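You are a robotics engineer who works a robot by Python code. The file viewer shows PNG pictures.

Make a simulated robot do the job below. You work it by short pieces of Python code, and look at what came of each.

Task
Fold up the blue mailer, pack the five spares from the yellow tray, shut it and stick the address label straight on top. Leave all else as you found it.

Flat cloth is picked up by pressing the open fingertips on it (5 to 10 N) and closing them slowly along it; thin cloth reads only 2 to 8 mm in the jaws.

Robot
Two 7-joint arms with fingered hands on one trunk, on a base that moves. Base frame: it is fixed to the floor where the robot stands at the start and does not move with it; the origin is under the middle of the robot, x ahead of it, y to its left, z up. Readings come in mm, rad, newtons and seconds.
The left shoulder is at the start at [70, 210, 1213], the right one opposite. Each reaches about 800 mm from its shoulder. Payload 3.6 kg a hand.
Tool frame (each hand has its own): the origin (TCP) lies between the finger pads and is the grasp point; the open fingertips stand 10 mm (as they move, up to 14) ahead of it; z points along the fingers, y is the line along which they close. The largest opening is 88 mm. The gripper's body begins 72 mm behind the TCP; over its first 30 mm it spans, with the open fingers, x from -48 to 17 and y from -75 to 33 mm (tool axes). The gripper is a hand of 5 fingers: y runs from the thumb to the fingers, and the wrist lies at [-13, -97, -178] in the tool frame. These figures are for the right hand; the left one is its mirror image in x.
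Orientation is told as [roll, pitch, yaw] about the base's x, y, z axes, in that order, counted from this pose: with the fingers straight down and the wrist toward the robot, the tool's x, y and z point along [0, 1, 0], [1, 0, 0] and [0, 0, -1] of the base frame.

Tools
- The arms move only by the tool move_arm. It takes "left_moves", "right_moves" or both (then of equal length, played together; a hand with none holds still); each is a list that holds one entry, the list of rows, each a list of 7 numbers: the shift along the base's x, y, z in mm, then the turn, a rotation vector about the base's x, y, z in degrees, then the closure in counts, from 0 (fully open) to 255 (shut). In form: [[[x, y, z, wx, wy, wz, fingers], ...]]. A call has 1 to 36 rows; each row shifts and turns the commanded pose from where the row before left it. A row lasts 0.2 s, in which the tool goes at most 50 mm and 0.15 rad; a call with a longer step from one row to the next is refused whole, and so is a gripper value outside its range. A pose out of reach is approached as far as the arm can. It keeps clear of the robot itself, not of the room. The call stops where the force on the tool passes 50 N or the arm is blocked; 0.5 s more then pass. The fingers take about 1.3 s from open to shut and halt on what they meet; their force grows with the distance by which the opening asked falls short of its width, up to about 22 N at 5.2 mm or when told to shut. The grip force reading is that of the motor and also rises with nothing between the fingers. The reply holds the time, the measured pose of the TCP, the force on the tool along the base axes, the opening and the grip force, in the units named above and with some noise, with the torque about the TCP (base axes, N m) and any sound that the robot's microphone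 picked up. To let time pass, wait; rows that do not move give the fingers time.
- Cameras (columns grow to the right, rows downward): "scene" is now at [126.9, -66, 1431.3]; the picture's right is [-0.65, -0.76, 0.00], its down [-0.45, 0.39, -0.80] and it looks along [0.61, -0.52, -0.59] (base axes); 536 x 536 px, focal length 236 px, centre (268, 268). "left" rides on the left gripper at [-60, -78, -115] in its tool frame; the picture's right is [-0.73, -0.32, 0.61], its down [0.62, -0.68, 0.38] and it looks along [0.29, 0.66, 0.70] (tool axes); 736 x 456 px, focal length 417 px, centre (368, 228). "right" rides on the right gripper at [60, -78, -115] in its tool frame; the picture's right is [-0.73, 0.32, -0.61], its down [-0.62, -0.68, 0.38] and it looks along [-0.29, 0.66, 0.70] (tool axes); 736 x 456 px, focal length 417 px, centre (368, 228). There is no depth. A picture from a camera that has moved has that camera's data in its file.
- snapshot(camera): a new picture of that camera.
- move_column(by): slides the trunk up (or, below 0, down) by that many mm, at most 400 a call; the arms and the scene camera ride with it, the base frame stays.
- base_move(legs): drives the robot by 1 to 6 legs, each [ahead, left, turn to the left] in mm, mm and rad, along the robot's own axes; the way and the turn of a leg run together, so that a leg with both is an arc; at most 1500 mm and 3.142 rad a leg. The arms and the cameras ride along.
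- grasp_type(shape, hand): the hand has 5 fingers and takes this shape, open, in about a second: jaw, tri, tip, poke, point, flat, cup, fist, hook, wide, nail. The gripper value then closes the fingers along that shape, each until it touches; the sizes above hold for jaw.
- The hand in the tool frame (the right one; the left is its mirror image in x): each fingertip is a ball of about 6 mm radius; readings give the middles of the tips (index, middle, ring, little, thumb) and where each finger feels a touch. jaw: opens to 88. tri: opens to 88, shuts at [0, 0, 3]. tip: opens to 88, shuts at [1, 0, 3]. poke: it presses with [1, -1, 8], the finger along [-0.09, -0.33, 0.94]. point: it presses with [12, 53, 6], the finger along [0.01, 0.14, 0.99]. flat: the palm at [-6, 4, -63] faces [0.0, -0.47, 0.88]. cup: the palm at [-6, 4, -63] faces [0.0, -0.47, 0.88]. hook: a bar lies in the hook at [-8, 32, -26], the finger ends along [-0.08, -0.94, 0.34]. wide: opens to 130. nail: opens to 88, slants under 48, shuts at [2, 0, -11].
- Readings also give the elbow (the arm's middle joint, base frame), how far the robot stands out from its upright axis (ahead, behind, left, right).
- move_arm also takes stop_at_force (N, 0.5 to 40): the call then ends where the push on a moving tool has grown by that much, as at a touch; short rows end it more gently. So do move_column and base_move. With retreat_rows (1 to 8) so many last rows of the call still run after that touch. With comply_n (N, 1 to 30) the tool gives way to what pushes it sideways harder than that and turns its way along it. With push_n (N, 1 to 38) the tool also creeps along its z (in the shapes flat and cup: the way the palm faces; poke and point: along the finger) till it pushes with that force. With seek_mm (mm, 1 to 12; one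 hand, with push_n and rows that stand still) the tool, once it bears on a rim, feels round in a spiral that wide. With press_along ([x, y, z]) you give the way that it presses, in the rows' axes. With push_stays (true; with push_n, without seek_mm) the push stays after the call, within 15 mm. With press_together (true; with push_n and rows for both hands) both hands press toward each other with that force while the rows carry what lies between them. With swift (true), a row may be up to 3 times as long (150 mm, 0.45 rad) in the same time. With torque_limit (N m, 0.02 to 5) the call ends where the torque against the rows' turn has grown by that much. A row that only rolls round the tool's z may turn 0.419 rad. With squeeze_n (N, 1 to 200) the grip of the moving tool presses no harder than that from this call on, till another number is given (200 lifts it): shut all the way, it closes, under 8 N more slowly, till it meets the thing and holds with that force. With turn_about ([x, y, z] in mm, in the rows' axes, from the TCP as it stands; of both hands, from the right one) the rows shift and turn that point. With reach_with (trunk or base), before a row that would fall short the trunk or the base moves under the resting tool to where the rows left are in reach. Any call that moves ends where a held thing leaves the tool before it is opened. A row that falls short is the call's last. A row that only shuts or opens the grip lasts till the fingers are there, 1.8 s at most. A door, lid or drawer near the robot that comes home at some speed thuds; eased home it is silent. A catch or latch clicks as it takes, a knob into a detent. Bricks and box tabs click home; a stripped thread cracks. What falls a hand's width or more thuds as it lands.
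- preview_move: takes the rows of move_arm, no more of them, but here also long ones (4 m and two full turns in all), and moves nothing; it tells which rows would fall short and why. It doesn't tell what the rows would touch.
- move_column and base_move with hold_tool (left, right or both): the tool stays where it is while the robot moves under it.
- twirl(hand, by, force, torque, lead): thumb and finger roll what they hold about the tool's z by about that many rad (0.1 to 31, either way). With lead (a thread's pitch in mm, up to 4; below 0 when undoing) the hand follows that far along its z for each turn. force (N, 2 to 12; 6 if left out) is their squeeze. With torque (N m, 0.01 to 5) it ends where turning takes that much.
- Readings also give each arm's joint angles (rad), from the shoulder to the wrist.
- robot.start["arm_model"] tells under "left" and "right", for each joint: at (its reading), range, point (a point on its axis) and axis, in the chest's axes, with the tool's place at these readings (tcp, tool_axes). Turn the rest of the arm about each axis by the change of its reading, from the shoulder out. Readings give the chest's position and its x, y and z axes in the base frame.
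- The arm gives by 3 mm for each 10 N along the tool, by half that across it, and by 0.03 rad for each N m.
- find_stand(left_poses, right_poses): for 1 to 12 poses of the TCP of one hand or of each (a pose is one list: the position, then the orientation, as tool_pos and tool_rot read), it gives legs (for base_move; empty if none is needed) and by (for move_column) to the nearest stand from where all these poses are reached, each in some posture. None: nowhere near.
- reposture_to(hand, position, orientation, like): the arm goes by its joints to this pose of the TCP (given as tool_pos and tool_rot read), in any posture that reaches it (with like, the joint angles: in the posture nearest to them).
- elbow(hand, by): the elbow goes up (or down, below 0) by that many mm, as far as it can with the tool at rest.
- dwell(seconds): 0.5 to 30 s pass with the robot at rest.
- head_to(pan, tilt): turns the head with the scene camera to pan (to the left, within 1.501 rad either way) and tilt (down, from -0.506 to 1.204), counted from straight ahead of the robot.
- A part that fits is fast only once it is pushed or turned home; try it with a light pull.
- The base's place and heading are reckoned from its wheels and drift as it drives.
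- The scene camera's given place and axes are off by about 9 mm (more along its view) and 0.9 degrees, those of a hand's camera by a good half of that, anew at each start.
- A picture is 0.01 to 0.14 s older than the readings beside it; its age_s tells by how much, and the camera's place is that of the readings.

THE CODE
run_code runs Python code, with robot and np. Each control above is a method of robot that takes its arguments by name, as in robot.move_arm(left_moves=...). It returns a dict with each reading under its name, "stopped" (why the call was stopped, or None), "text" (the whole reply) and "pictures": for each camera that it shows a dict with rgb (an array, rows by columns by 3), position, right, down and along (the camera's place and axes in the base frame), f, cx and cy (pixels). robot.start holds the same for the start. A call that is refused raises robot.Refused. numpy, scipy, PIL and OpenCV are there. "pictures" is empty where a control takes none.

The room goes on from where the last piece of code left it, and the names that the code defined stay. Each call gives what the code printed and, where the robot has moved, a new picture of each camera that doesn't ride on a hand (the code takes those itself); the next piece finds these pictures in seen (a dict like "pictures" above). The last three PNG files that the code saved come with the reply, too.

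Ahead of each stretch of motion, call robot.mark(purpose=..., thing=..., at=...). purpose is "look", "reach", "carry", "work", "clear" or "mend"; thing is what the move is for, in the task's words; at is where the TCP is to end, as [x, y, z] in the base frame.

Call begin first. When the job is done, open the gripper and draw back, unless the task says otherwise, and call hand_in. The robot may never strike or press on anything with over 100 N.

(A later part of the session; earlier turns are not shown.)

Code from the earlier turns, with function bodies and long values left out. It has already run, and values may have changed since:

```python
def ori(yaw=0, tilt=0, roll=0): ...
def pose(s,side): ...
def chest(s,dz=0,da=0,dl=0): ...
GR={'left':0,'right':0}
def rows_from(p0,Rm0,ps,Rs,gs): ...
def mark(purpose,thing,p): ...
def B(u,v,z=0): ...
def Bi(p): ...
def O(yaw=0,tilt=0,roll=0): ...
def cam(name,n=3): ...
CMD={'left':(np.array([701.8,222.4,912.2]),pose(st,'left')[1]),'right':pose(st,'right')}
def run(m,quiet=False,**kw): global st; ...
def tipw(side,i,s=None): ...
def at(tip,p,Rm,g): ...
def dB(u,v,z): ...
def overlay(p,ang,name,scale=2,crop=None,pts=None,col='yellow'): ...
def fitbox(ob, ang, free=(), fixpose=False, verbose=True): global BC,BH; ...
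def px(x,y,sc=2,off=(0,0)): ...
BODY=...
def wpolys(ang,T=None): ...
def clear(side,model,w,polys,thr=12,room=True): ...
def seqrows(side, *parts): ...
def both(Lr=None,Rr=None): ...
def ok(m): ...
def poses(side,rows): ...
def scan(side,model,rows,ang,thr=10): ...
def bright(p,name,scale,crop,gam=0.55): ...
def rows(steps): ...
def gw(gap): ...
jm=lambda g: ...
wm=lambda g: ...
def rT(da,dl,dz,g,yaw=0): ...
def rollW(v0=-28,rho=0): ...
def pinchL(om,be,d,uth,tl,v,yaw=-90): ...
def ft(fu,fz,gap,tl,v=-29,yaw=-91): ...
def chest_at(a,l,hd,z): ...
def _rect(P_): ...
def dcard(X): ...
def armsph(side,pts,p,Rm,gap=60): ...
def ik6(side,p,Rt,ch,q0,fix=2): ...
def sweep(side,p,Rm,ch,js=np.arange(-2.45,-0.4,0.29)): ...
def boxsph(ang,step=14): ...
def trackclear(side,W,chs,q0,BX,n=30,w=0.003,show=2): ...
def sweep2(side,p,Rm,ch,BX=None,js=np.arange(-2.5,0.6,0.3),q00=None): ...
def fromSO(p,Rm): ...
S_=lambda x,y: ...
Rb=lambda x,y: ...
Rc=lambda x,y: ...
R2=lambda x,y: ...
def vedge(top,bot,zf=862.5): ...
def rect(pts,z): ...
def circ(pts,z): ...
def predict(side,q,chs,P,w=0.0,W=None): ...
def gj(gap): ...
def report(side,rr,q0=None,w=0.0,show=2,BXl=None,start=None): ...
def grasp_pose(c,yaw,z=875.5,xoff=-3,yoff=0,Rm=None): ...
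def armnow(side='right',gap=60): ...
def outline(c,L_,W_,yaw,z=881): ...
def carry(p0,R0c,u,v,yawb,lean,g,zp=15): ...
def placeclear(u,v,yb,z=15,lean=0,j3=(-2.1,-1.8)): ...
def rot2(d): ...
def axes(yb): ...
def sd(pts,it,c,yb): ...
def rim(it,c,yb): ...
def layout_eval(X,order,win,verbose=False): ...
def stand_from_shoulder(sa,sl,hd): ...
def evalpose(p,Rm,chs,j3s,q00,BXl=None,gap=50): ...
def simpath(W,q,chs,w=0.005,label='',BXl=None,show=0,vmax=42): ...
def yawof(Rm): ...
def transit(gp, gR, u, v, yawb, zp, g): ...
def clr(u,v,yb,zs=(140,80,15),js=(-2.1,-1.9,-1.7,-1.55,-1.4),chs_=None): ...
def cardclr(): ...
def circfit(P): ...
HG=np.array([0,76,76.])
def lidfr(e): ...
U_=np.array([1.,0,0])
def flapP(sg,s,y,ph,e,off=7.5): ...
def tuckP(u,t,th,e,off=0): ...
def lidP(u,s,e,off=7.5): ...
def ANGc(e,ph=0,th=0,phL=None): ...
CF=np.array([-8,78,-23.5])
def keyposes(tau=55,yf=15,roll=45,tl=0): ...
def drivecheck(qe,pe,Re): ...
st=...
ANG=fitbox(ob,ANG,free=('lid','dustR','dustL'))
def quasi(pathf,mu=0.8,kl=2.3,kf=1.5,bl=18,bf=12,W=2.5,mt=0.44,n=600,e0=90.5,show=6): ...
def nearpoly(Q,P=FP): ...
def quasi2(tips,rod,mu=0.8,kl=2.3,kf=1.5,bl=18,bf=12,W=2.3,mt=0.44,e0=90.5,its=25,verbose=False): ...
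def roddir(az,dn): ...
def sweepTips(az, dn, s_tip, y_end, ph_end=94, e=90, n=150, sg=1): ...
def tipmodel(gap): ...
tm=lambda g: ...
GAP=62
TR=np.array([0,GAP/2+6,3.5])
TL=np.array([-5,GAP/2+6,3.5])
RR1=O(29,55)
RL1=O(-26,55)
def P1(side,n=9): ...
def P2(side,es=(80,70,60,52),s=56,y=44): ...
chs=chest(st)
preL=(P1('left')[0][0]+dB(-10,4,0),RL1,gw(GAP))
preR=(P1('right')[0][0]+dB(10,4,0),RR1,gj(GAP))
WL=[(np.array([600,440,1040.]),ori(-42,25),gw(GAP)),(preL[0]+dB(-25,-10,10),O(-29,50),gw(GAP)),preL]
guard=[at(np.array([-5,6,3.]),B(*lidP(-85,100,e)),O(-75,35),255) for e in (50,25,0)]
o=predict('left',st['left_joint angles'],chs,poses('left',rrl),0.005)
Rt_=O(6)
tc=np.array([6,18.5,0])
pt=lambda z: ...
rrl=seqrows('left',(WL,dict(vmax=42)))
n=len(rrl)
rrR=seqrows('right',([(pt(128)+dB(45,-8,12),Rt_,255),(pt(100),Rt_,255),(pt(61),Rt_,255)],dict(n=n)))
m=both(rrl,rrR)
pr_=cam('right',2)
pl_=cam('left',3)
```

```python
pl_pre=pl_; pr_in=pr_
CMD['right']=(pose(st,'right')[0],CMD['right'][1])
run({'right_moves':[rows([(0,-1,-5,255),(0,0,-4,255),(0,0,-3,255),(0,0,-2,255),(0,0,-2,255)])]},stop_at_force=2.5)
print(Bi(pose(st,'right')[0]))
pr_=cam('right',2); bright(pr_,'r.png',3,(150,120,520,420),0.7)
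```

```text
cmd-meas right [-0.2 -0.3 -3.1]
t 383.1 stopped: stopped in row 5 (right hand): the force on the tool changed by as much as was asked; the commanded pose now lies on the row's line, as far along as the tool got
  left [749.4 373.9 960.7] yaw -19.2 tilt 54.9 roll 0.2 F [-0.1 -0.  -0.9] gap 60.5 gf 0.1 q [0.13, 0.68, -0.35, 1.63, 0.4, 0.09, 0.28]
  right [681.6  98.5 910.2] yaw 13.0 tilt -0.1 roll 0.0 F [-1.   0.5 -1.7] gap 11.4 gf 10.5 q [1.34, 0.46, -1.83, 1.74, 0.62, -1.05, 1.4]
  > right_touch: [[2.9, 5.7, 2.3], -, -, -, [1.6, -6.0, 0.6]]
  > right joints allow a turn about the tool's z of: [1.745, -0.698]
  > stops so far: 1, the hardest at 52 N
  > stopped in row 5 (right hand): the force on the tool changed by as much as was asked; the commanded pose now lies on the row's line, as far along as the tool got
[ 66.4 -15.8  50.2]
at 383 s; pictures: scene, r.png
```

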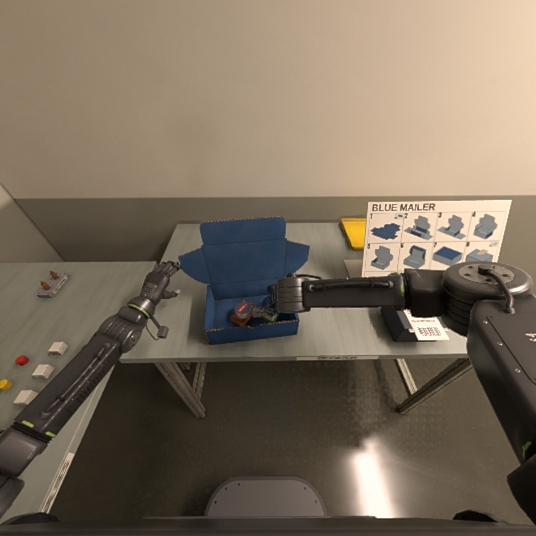

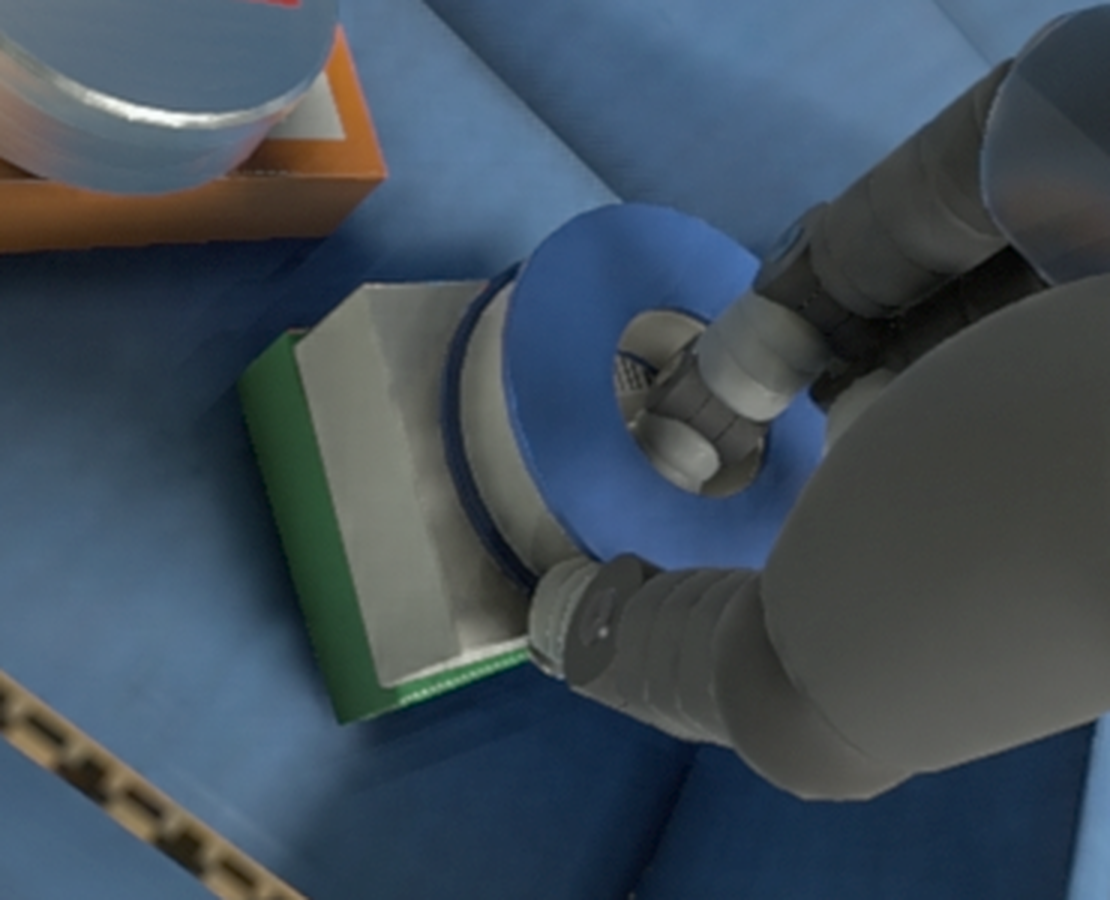

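```python
p0=CMD['right'][0]
WR=[(p0+[0,0,24],Rt_,gj(23)),(B(85,-20,118),O(10,8),gj(40)),(B(165,-10,125),O(22,35),gj(GAP)),(preR[0]+dB(22,-25,6),O(28,52),gj(GAP)),preR]
rrR=seqrows('right',(WR,dict(vmax=40)))
scan('right',tm,rrR,ANG,14)
def flatpose(u,th,e,tau,yf,t=68,off=0): return at(CF,B(*tuckP(u,t,th,e,off)),O(yf,tau),0)
P3=[flatpose(30,0,50,55,8,off=25),flatpose(30,40,45,55,8),flatpose(30,75,40,55,8),flatpose(30,107,30,42,8)]
rr=seqrows('right',(WR,dict(vmax=40)),(P1('right'),dict(n=8)),(P2('right'),dict(n=3)),([(B(160,-60,150),O(20,55),0)]+P3,dict(vmax=45)))
o=predict('right',st['right_joint angles'],chs,poses('right',rr),0.005)
for i,(w,(q,pts,e)) in enumerate(zip(poses('right',rr),o)):
    X,r=armsph('right',pts,w[0],w[1],60)
    if i%2==0: print(i,np.round(w[0]),np.round(q,1),'e%.0f'%e,'elb',np.round(pts[3]),'wr',np.round(pts[5]),'card',round((dcard(X)-r).min()))
print(len(rr),robot.preview_move(right_moves=[rr[:36]])['text'])
```

```text
r 9 [196.  84. 102.] [(12, 'pip1', 'dustR')]
0 [682.  98. 933.] [ 1.4  0.5 -1.8  1.8  0.7 -1.1  1.4] e0 elb [ 498. -198. 1201.] wr [ 590.   64. 1110.] card 247
2 [681.  65. 981.] [ 1.4  0.7 -1.8  2.   0.4 -1.   1.4] e0 elb [ 466. -260. 1212.] wr [ 557.    6. 1131.] card 226
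4 [691.  23. 985.] [ 1.2  0.9 -1.7  2.  -0.  -0.7  1.5] e0 elb [ 416. -308. 1190.] wr [ 545.  -62. 1097.] card 189
6 [722. -21. 981.] [ 0.8  1.  -1.4  1.8 -0.7 -0.3  1.9] e0 elb [ 368. -324. 1143.] wr [ 566. -131. 1049.] card 140
8 [785. -36. 965.] [ 0.3  0.4 -0.3  1.4 -1.1  0.4  1.6] e0 elb [ 340. -202. 1008.] wr [ 629. -163.  993.] card 87
10 [793.  -9. 962.] [ 0.4  0.3 -0.3  1.3 -1.1  0.4  1.6] e0 elb [ 348. -179. 1002.] wr [ 637. -137.  984.] card 91
12 [760.  -7. 962.] [ 0.3  0.4 -0.3  1.5 -1.1  0.4  1.6] e0 elb [ 319. -196.  996.] wr [ 605. -136.  985.] card 118
14 [732.  11. 962.] [ 0.2  0.4 -0.4  1.6 -1.2  0.3  1.7] e0 elb [ 297. -205.  993.] wr [ 576. -118.  985.] card 148
16 [715.  36. 962.] [ 0.2  0.5 -0.5  1.7 -1.2  0.2  1.7] e0 elb [ 292. -209.  993.] wr [560. -92. 985.] card 173
18 [703.  42. 951.] [ 0.1  0.4 -0.4  1.7 -1.2  0.2  1.7] e0 elb [ 278. -199.  986.] wr [548. -86. 974.] card 181
20 [690.  41. 924.] [ 0.   0.3 -0.3  1.7 -1.2  0.3  1.5] e0 elb [ 256. -172.  972.] wr [535. -88. 947.] card 179
22 [667.   8. 977.] [ 0.   0.7 -0.5  1.9 -1.2 -0.1  1.8] e0 elb [ 254. -264. 1018.] wr [ 502. -108. 1000.] card 190
24 [ 645.    5. 1016.] [ 0.1  0.9 -0.7  2.1 -0.9 -0.4  1.6] e0 elb [ 271. -307. 1060.] wr [ 470.  -94. 1038.] card 211
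26 [ 635.   86. 1034.] [ 0.3  0.6 -0.9  2.2 -0.8 -0.8  1.3] e0 elb [ 307. -247. 1020.] wr [ 450.    5. 1057.] card 284
28 [ 618.  132. 1038.] [ 0.3  0.4 -1.   2.2 -0.9 -0.9  1.2] e0 elb [ 308. -190.  990.] wr [ 427.   68. 1061.] card 331
30 [572. 126. 979.] [ 0.1  0.5 -1.1  2.1 -1.2 -0.9  1.4] e0 elb [ 254. -201.  983.] wr [ 381.   62. 1001.] card 334
32 [574. 126. 913.] [ 0.   0.4 -1.1  1.9 -1.4 -0.8  1.7] e0 elb [ 246. -193.  979.] wr [383.  62. 937.] card 315
34 [581. 125. 879.] [ 0.1  0.4 -1.   1.9 -1.1 -0.8  1.5] e0 elb [ 250. -187.  977.] wr [397.  63. 938.] card 302
36 every row is in reach
right fingertips at the last pose, as now bent (base frame): [[592.0, -114.0, 879.0], [549.0, -117.0, 910.0], [541.0, -130.0, 913.0], [537.0, -140.0, 916.0], [578.0, -112.0, 866.0]]
at 383 s; pictures: scene
```

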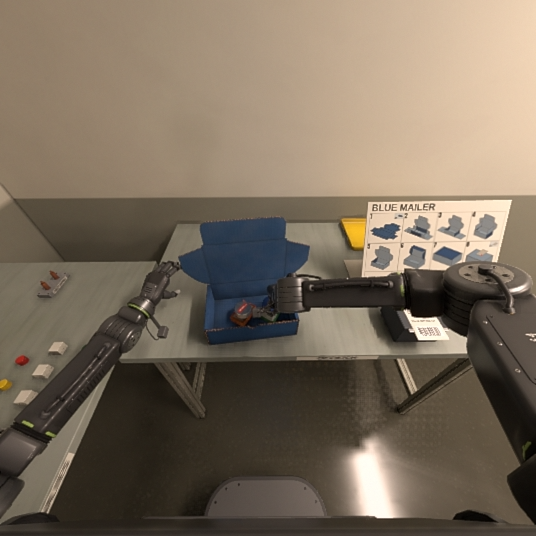

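```python
mark('clear','spare: tape spool',B(85,-20,118))
run({'right_moves':[rows([(0,0,0.8,gj(23))])]},quiet=True)
rrR=seqrows('right',(WR,dict(vmax=40)))
if ok({'right_moves':[rrR]}):
    mark('reach','mailer: dust flaps',preR[0])
    run({'right_moves':[rrR]}); print(st['right_fingertips'],st['left_fingertips'])
pr_=cam('right',3); pl_=cam('left',3); ps_=cam('scene',5)
overlay(pr_,ANG,'r.png',2,None,[tipw('right',0)]); overlay(ps_,ANG,'s.png',5,(140,200,370,360),[tipw('right',0),tipw('left',0)])
print(Bi(tipw('right',0)),Bi(tipw('left',0)))
```

```text
10 rows: every row is in reach
  cmd-meas right [ 0.7  0.2 -2.7]
t 387.8 stopped: None
  left [749.2 373.3 960.8] yaw -19.2 tilt 54.9 roll 0.3 F [-0.4  0.  -0.4] gap 60.5 gf 0.1 q [0.13, 0.68, -0.35, 1.63, 0.4, 0.09, 0.28]
  right [796.2 -18.2 964.4] yaw 36.2 tilt 55.2 roll -0.0 F [-0.2 -0.7 -0.7] gap 58.2 gf 0.1 q [0.42, 0.5, -0.5, 1.34, -0.74, 0.33, 1.35]
  > right joints allow a turn about the tool's z of: [2.269, -4.363]
  > stops so far: 1, the hardest at 52 N
[[-0.7, 36.0, 2.8], [-7.1, -2.9, -40.2], [-21.0, -5.6, -47.3], [-30.3, -6.7, -51.6], [-0.2, -37.3, 2.0]] [[-5.0, 37.3, 2.5], [9.9, 37.0, 2.4], [23.5, 37.8, -0.1], [34.9, 34.7, -10.2], [0.1, -37.8, 2.4]]
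[185.8 103.9 132.4] [-183.2  103.9  129.9]
at 388 s; pictures: scene, r.png, s.png
```

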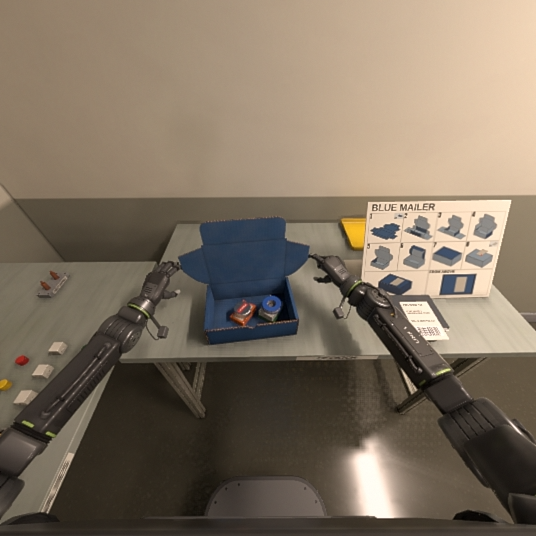

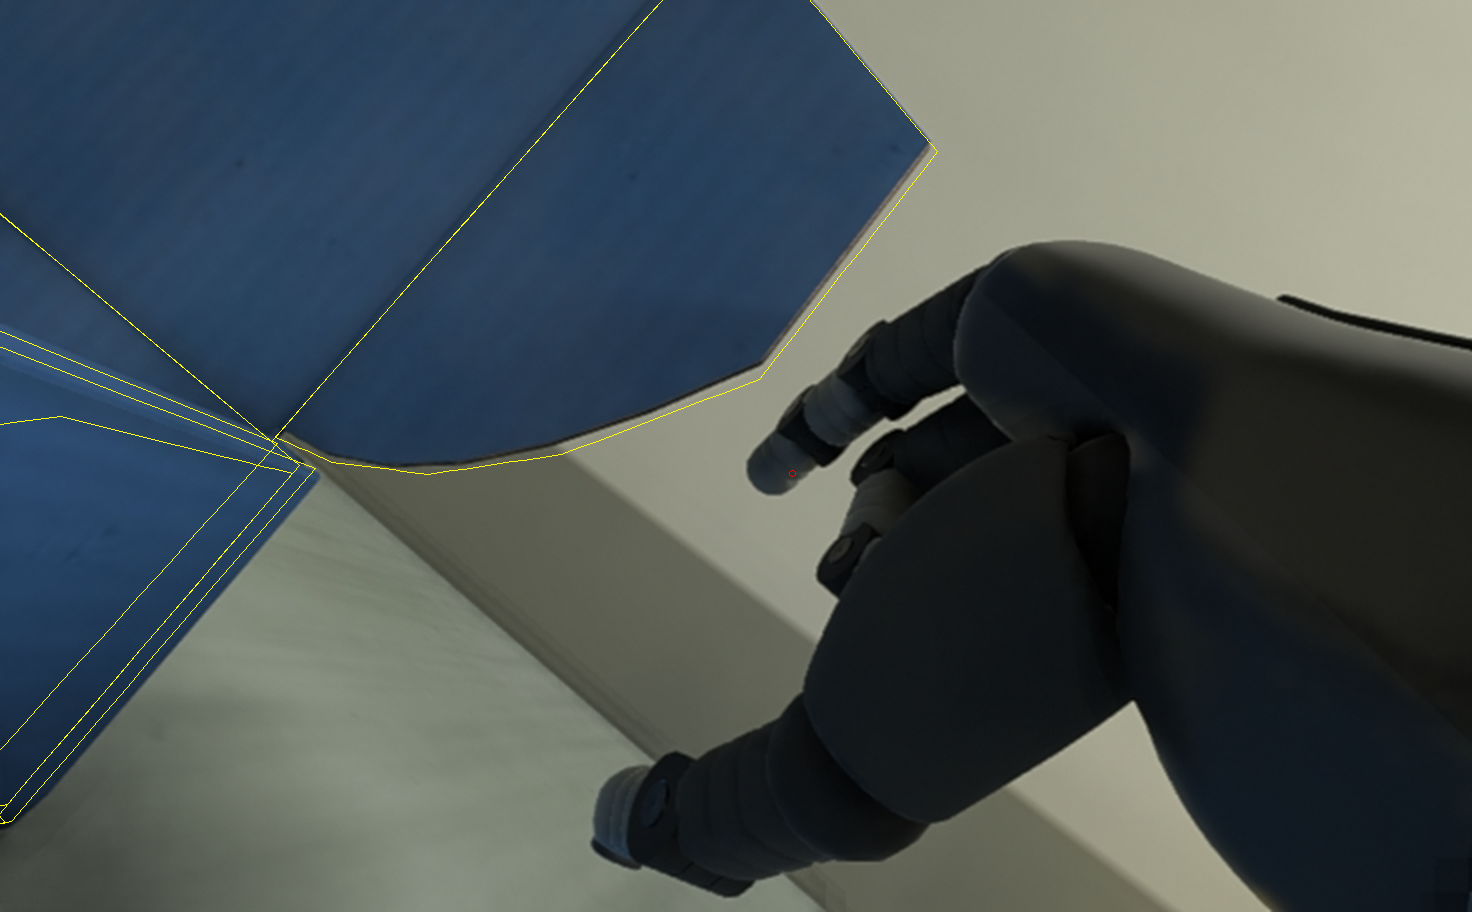

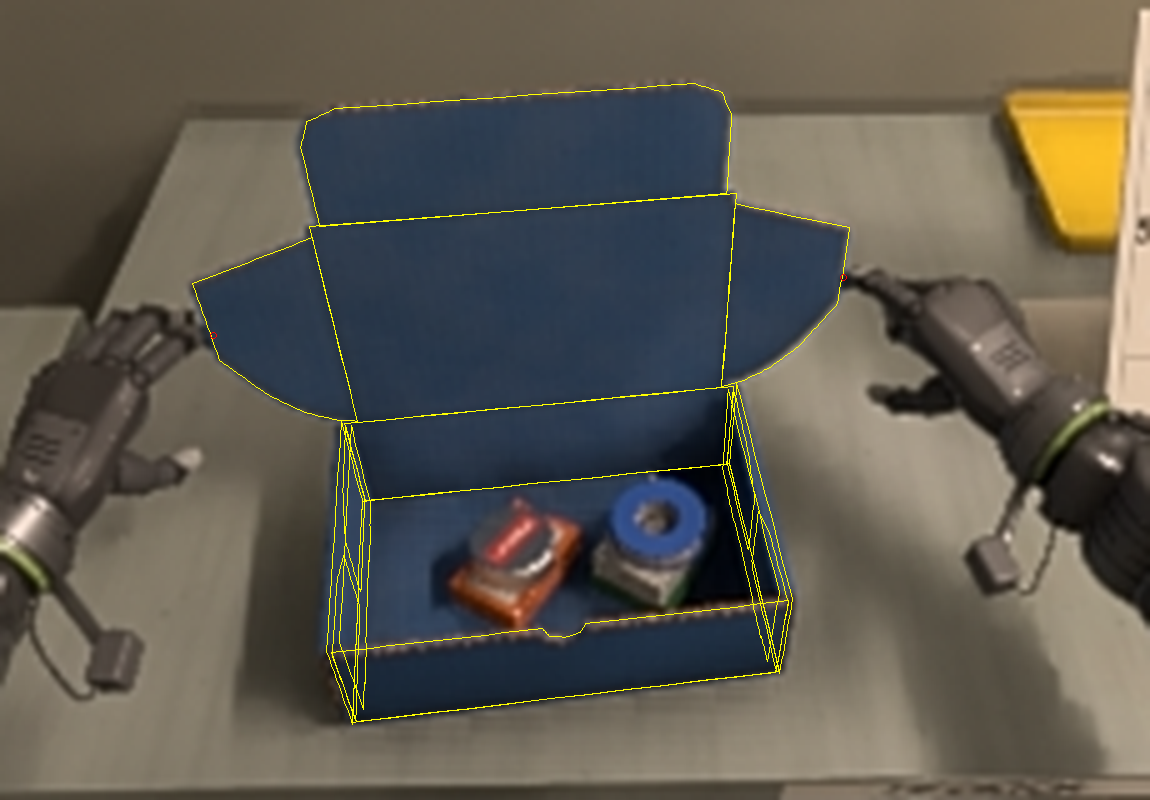

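```python
for k in ('left','right'): CMD[k]=(pose(st,k)[0],CMD[k][1])
TR=np.array([-0.7,36,2.8]); TL=np.array([-5,37.3,2.5])
WL1=P1('left',n=13); WR1=P1('right',n=13)   # -4 .. 96 in steps of 8.3
def wrows(side,W):
    return rows_from(*CMD[side],[w[0] for w in W],[w[1] for w in W],[w[2] for w in W])
mid=lambda a,b,f=0.5:(a[0]*(1-f)+b[0]*f,b[1],b[2])
Lr=wrows('left',[mid((CMD['left'][0],),WL1[0],0.6)]+WL1[:6]); Rr=wrows('right',[mid((CMD['right'][0],),WR1[0],0.6)]+WR1[:6])
m=both(Lr,Rr)
if ok(m):
    mark('work','mailer: dust flaps',WR1[-1][0])
    run(m,stop_at_force=8)
print(Bi(tipw('right',0)),Bi(tipw('left',0)))
def look(A,sc=(140,200,370,360)):
    global pr_,pl_,ps_
    pr_=cam('right',3); pl_=cam('left',3); ps_=cam('scene',5)
    overlay(pr_,A,'r.png',2); overlay(pl_,A,'l.png',2); overlay(ps_,A,'s.png',5,sc,[tipw('right',0),tipw('left',0)])
look(ANGc(90,37))
```

```text
7 rows: every row is in reach
  cmd-meas left [ 1.1 -1.  -1.7]
  cmd-meas right [0.8 1.6 1.1]
t 390.8 stopped: None
  left [704.5 346.6 962.9] yaw -18.7 tilt 55.3 roll -0.2 F [-0.8  5.2  1. ] gap 60.5 gf 0.1 q [-0.05, 0.6, -0.24, 1.81, 0.35, 0.02, 0.22]
  right [746.   -1.1 961.4] yaw 35.7 tilt 55.5 roll 0.5 F [-0.6 -4.8  0.8] gap 60.7 gf 0.0 q [0.26, 0.55, -0.5, 1.57, -0.73, 0.22, 1.34]
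  > left_touch: [[-11.6, 39.1, -26.2], -, -, -, -]
  > right_touch: [[7.9, 39.1, -24.5], -, -, -, -]
  > left joints allow a turn about the tool's z of: [4.538, -0.698]
  > right joints allow a turn about the tool's z of: [2.094, -4.363]
  > stops so far: 1, the hardest at 52 N
[162.3  56.6 130.8] [-161.8   55.3  131.2]
at 391 s; pictures: scene, r.png, l.png, s.png
```

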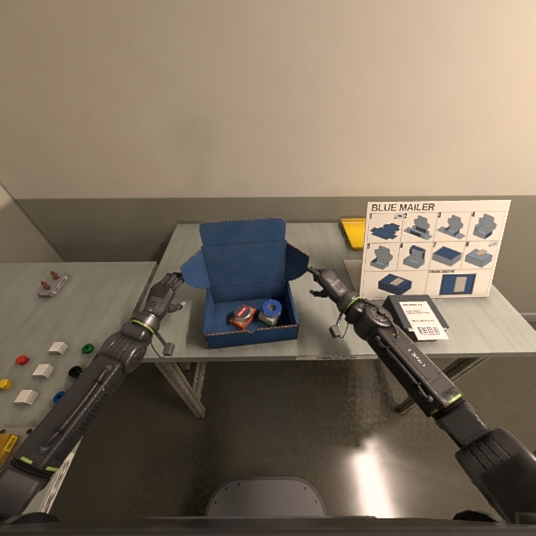

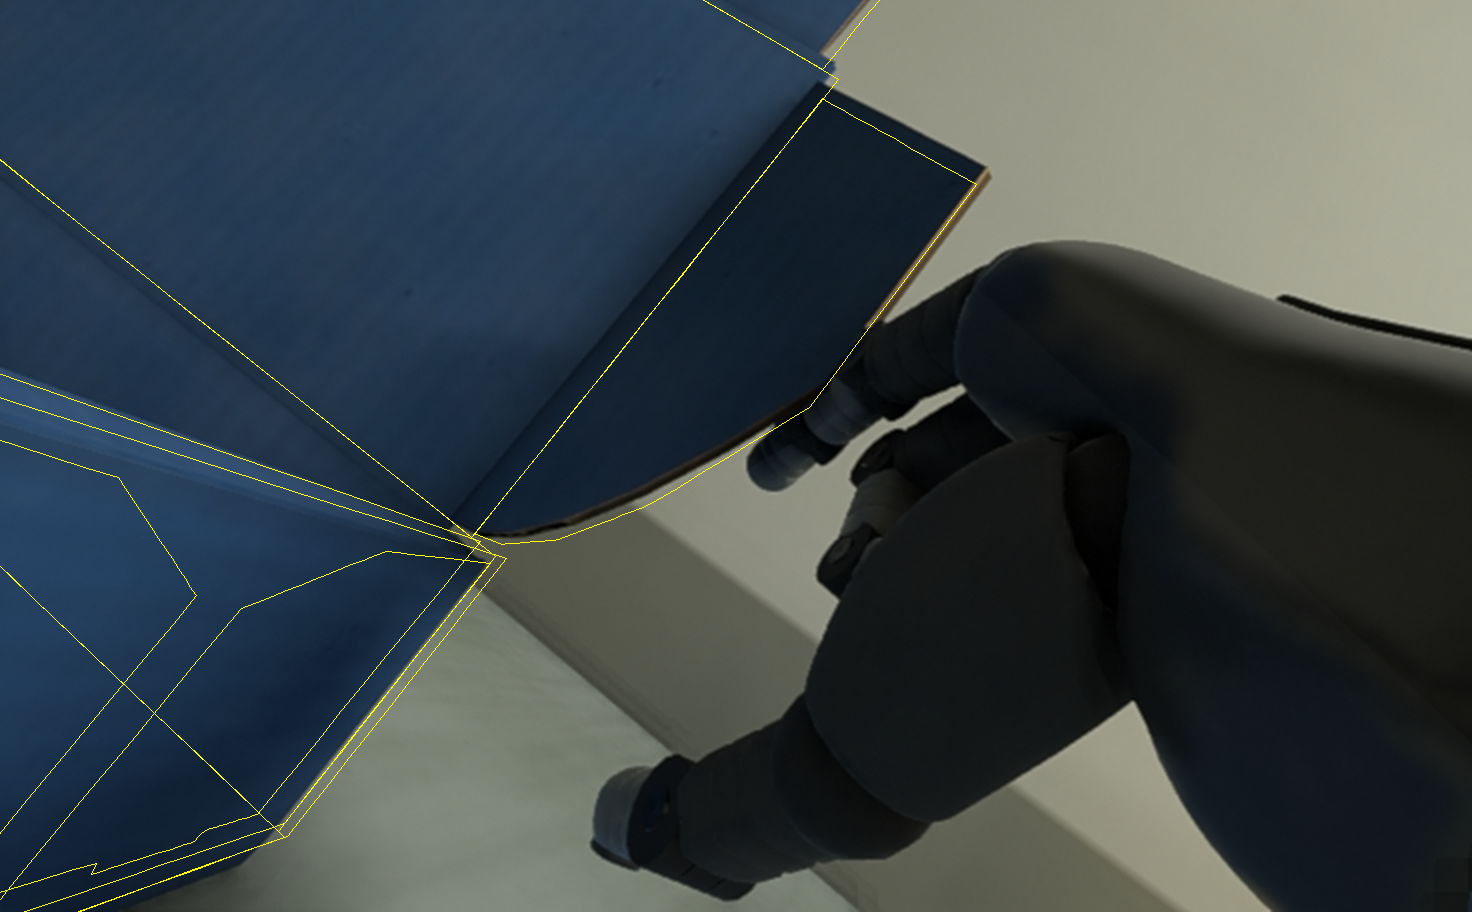

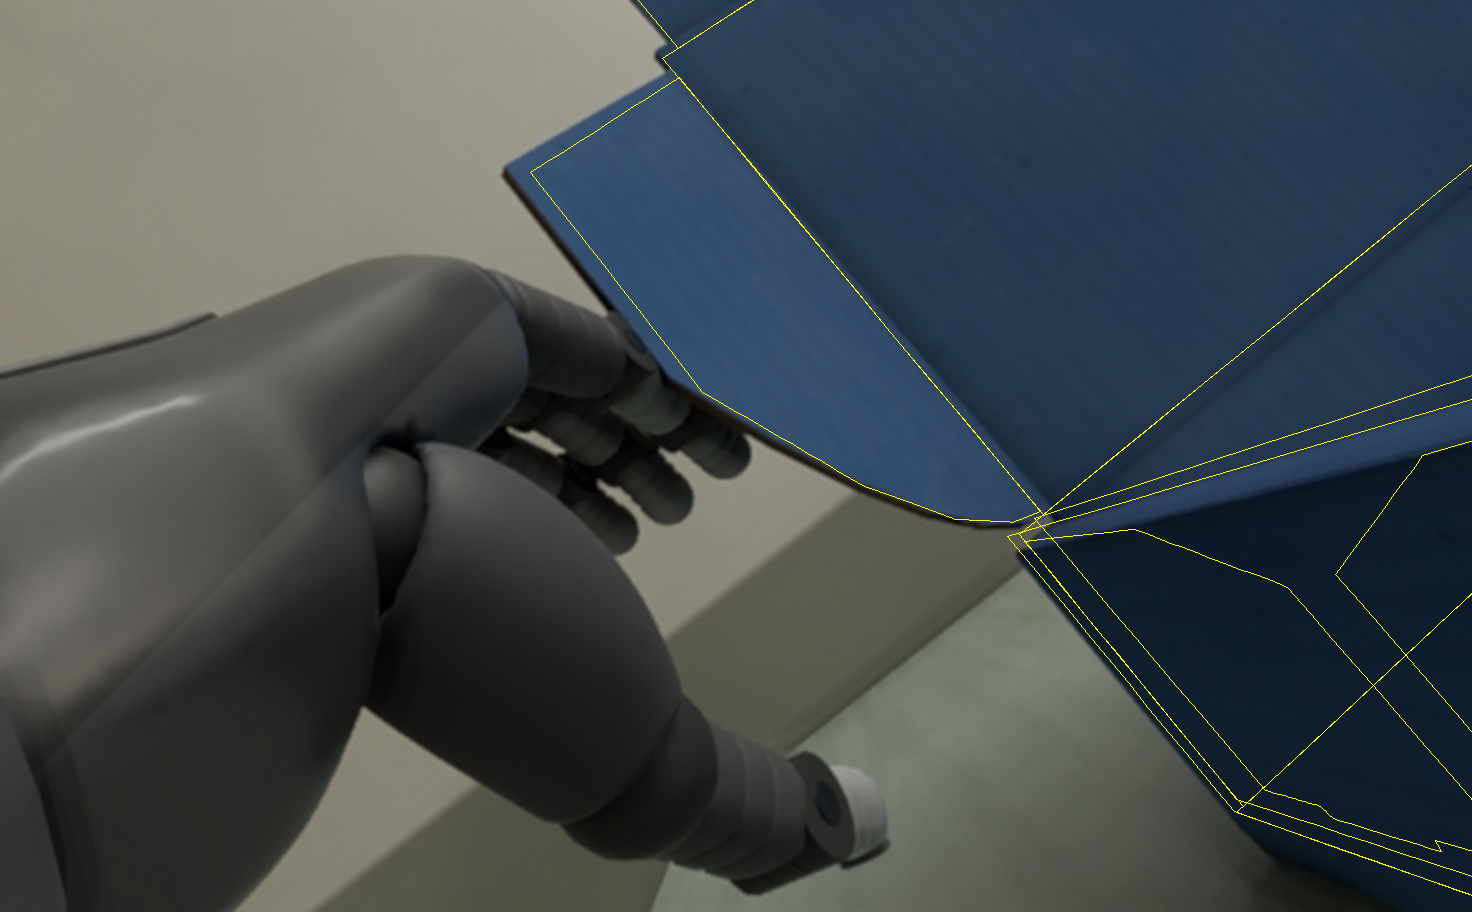

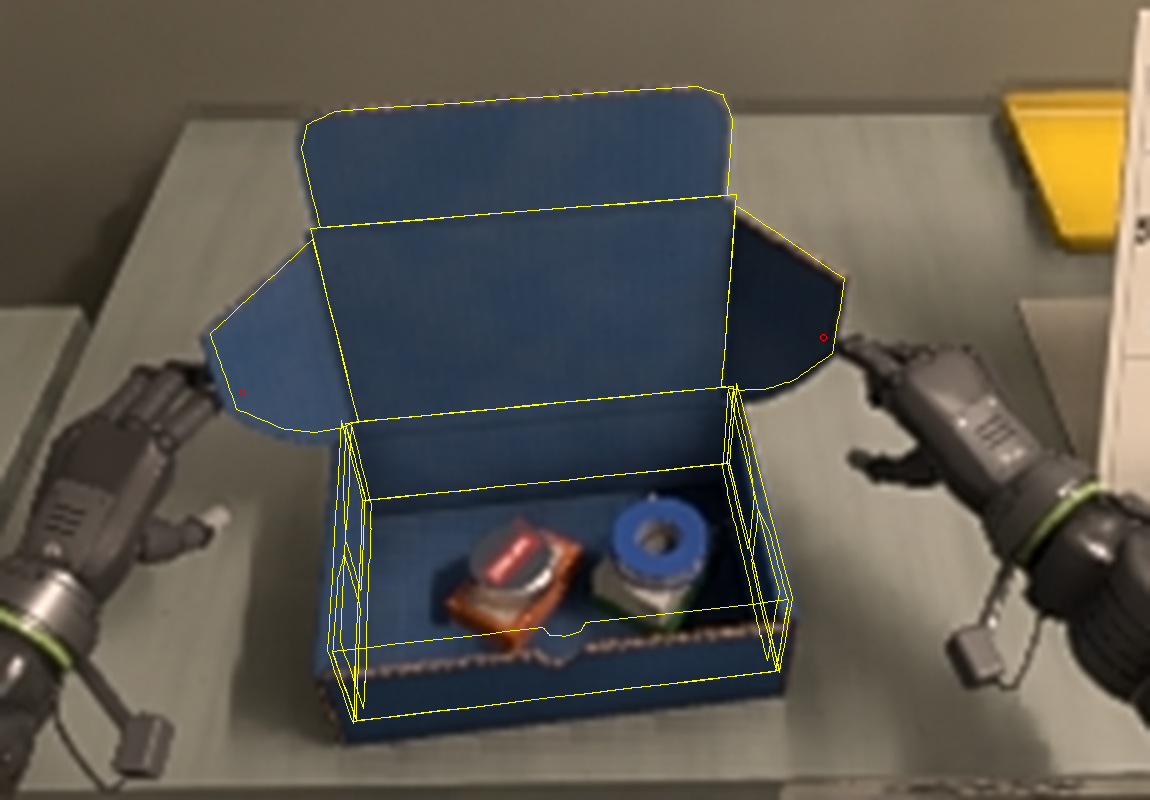

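```python
oS=(140,200); S5=lambda x,y:px(x,y,5,oS)
ob=[(ps_,('front',0),S5(345,742)),(ps_,('front',1),S5(783,693)),(ps_,('front',5),S5(561,661)),(ps_,('dustL',5),S5(203,335)),(ps_,('dustR',5),S5(846,280)),
    (pr_,('dustR',5),px(988,172)),(pr_,('dustR',6),px(820,84)),(pr_,('lid',2),px(833,68)),(pr_,('dustR',0),px(452,526)),(pr_,(121,77,0),px(243,862)),(pr_,(121,77,78),px(486,566)),
    (pl_,('dustL',5),px(505,170)),(pl_,('dustL',6),px(668,73)),(pl_,('lid',3),px(657,55)),(pl_,('dustL',0),px(1048,516)),(pl_,(-121,77,78),px(1017,554)),(pl_,(-121,77,0),px(1274,857))]
A=fitbox(ob,ANGc(90,37),free=('lid','dustR','dustL'))
for k in ('left','right'):
    p,Rm=pose(st,k); print(k,'tip',Bi(tipw(k,0)),'touch',Bi(p+Rm@np.array(st[k+'_touch'][0])))
overlay(pr_,A,'r.png',2); overlay(pl_,A,'l.png',2); overlay(ps_,A,'s.png',5,(140,200,370,360))
```

```text
BC [675.  166.5 860. ] BH 6.9 {'front': 89.0, 'back': 90.2, 'earBR': 90, 'earFR': 90, 'outR': 90, 'inR': 180, 'lid': -4.3, 'earBL': 90, 'earFL': 90, 'outL': 90, 'inL': 180, 'dustR': 33.1, 'dustL': 33.6, 'tuck': 0} res [ 2.7  1.2 -2.2  0.7  1.  -0.1 -1.2 -0.3  0.8 -0.6  0.1 -0.2 -1.6  0.8 -0.1 -0.5 -4.  -2.8  0.2 -2.9  1.  -8.7 -0.2 -0.3  3.   0.   0.2 -0.3  5.5 -4.1 -1.3
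 -8.5 -3.9 -7.1]
left tip [-160.    68.9  131.2] touch [-164.6   46.5  150. ]
right tip [164.   71.  130.8] touch [167.3  48.3 147.5]
at 391 s; pictures: r.png, l.png, s.png
```

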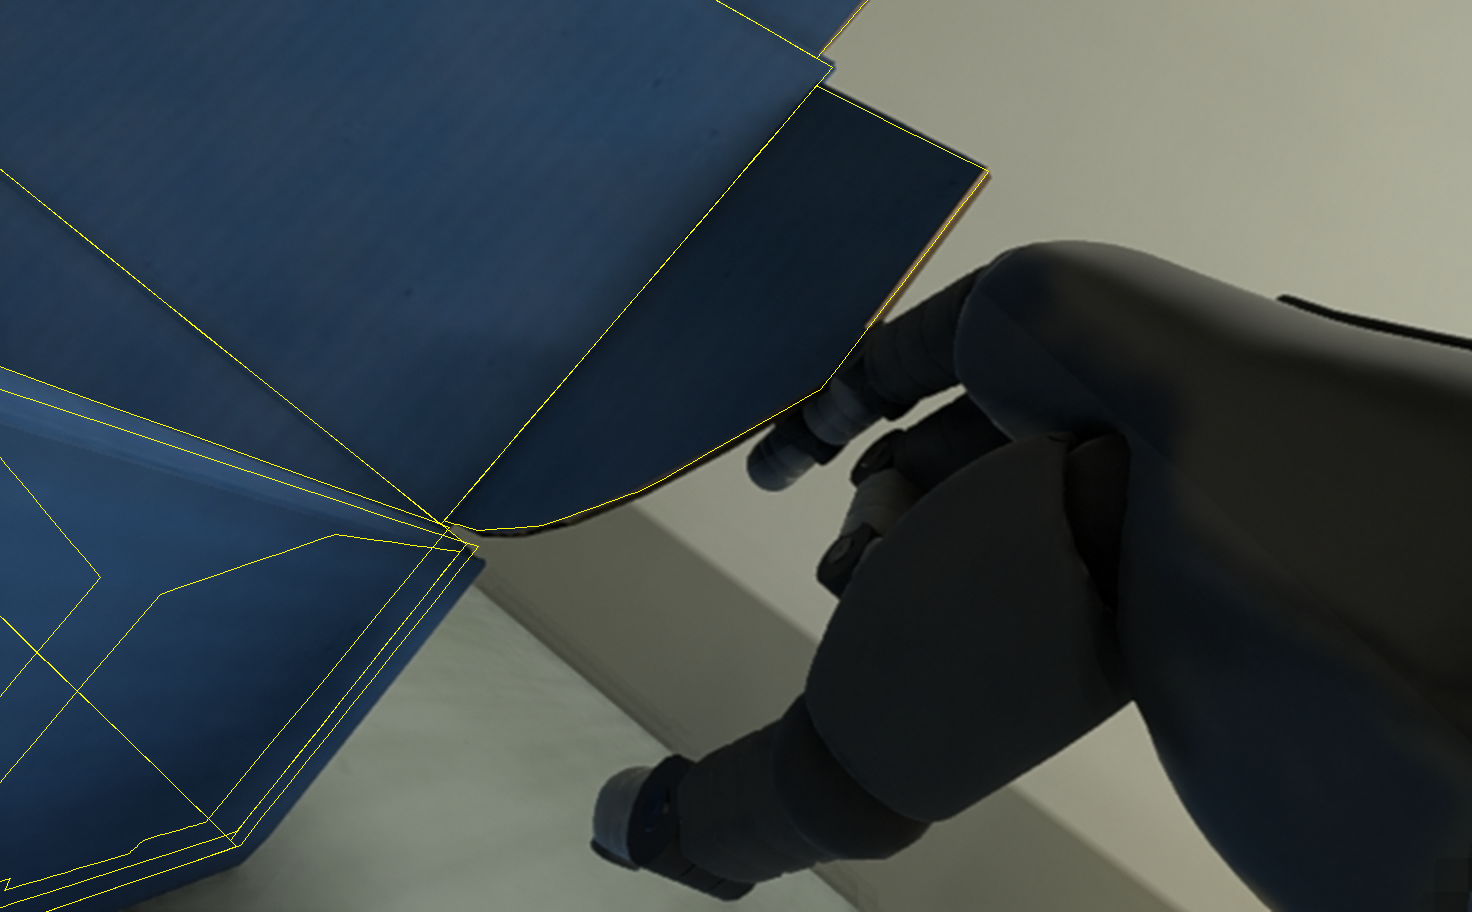

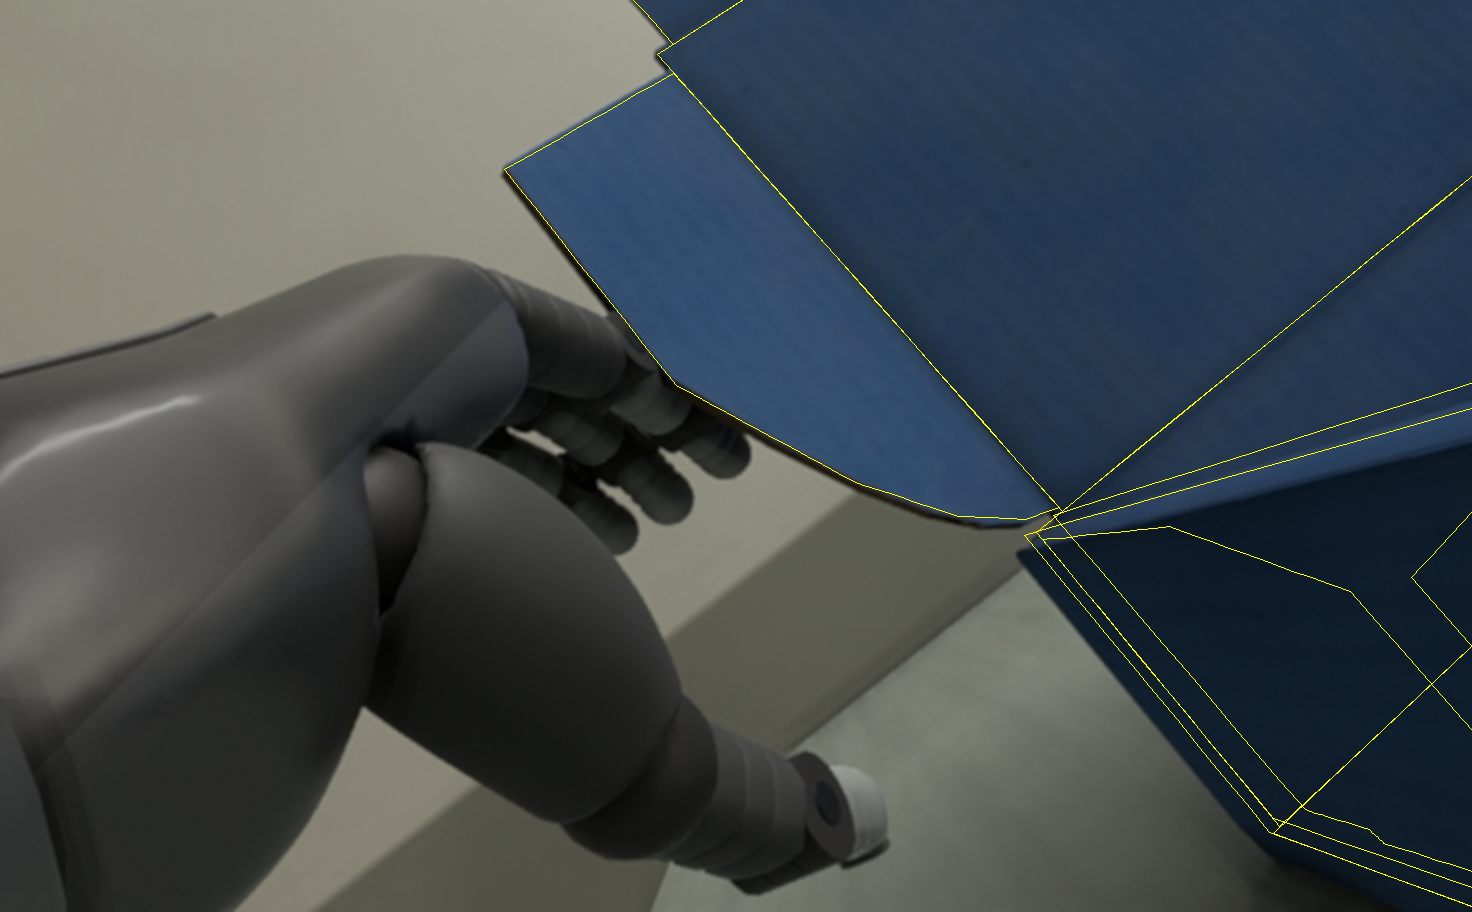

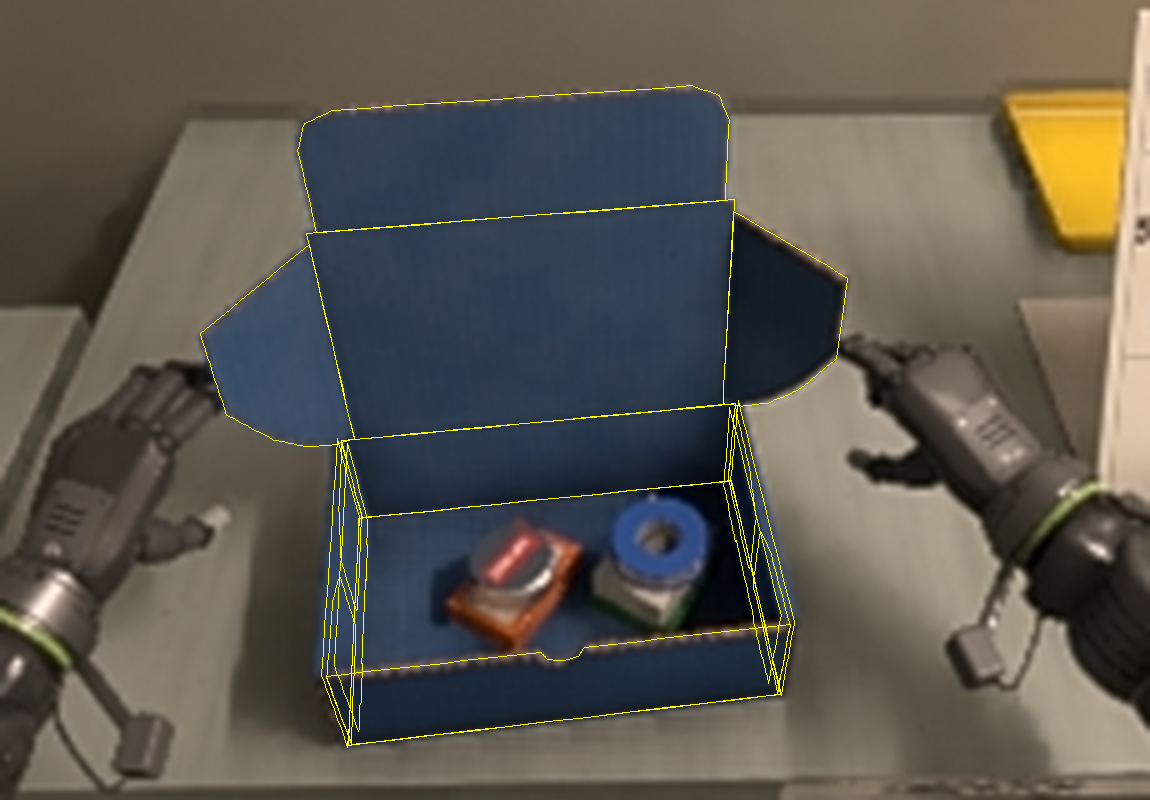

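```python
ANG.update(lid=A['lid']); e_now=180-A['back']-A['lid']
def cont(side,ph0,phs,e1=90):
    sg=1 if side=='right' else -1; tip=Bi(tipw(side,0)); off=tip-flapP(sg,72,65,ph0,e_now,0); out=[]; land=None
    for ph in np.arange(ph0,phs[-1]+0.01,0.5):
        e=e_now+(e1-e_now)*min(1,(ph-ph0)/40)
        if land is None:
            c=flapP(sg,72,65,ph,e,0)+off; d,nn=lidfr(e); pr=np.radians(ph); r=c-(HG+sg*109.5*U_)
            if r@(sg*np.sin(pr)*U_-np.cos(pr)*nn)<=7.5: land=(r@d,r@(sg*np.cos(pr)*U_+np.sin(pr)*nn)); print(side,'lands at',ph,np.round(land,1))
        if land is not None: c=flapP(sg,*land,ph,e,7.5)
        out.append((ph,c))
    P=np.array([[np.interp(p,[o[0] for o in out],[o[1][i] for o in out]) for i in range(3)] for p in phs]); return P,land
phs=[40,48,56,64,72,80,87,93,97]
for k in ('left','right'): CMD[k]=(pose(st,k)[0],pose(st,k)[1])
PL,landL=cont('left',A['dustL'],phs); PR,landR=cont('right',A['dustR'],phs); print(np.round(np.c_[PL,PR]))
TLn=np.array(st['left_fingertips'][0]); TRn=np.array(st['right_fingertips'][0]); print(TLn,TRn)
Lr=wrows('left',[at(TLn,B(*c),CMD['left'][1],GR['left']) for c in PL]); Rr=wrows('right',[at(TRn,B(*c),CMD['right'][1],GR['right']) for c in PR])
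m=both(Lr+[[0]*6+[GR['left']]]*2,Rr+[[0]*6+[GR['right']]]*2)
if ok(m): run(m,stop_at_force=8)
print(Bi(tipw('right',0)),Bi(tipw('left',0)))
look(ANGc(90,94))
```

```text
left lands at 63.6 [53.3 41.9]
right lands at 73.1 [52.5 40.9]
[[-156.   62.  131.  159.   64.  131.]
 [-149.   55.  131.  153.   56.  131.]
 [-142.   48.  131.  146.   50.  130.]
 [-135.   43.  130.  138.   44.  129.]
 [-130.   39.  129.  130.   40.  129.]
 [-124.   36.  129.  124.   37.  128.]
 [-119.   35.  129.  119.   36.  128.]
 [-115.   34.  129.  115.   35.  128.]
 [-112.   34.  129.  112.   35.  128.]]
[-6.  36.3  2.7] [-0.4 37.5  2.6]
11 rows: every row is in reach
  cmd-meas left [-1.9  1.3  0.1]
  cmd-meas right [-0.1 -0.6  0.5]
t 394.8 stopped: None
  left [677.1 293.6 960.8] yaw -19.0 tilt 54.9 roll 0.1 F [ 0.7  3.2 -0.7] gap 60.6 gf 0.1 q [-0.14, 0.43, -0.22, 1.94, 0.25, -0.08, 0.13]
  right [703.7  46.5 958.5] yaw 35.9 tilt 55.2 roll 0.1 F [ 0.5 -2.5 -0.2] gap 64.8 gf 0.0 q [0.18, 0.53, -0.57, 1.74, -0.76, 0.05, 1.3]
  > left_mean force: [1.05, 2.62, -0.08]
  > left_touch: [[-7.8, 40.5, 8.7], -, -, -, -]
  > right_mean force: [-0.58, -2.81, -0.45]
  > right_touch: [[2.9, 40.4, 9.9], -, -, -, -]
  > left joints allow a turn about the tool's z of: [4.363, -0.524]
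  > right joints allow a turn about the tool's z of: [1.745, -4.712]
  > stops so far: 1, the hardest at 52 N
[111.1  35.  126.6] [-110.7   36.7  129.6]
at 395 s; pictures: scene, r.png, l.png, s.png
```

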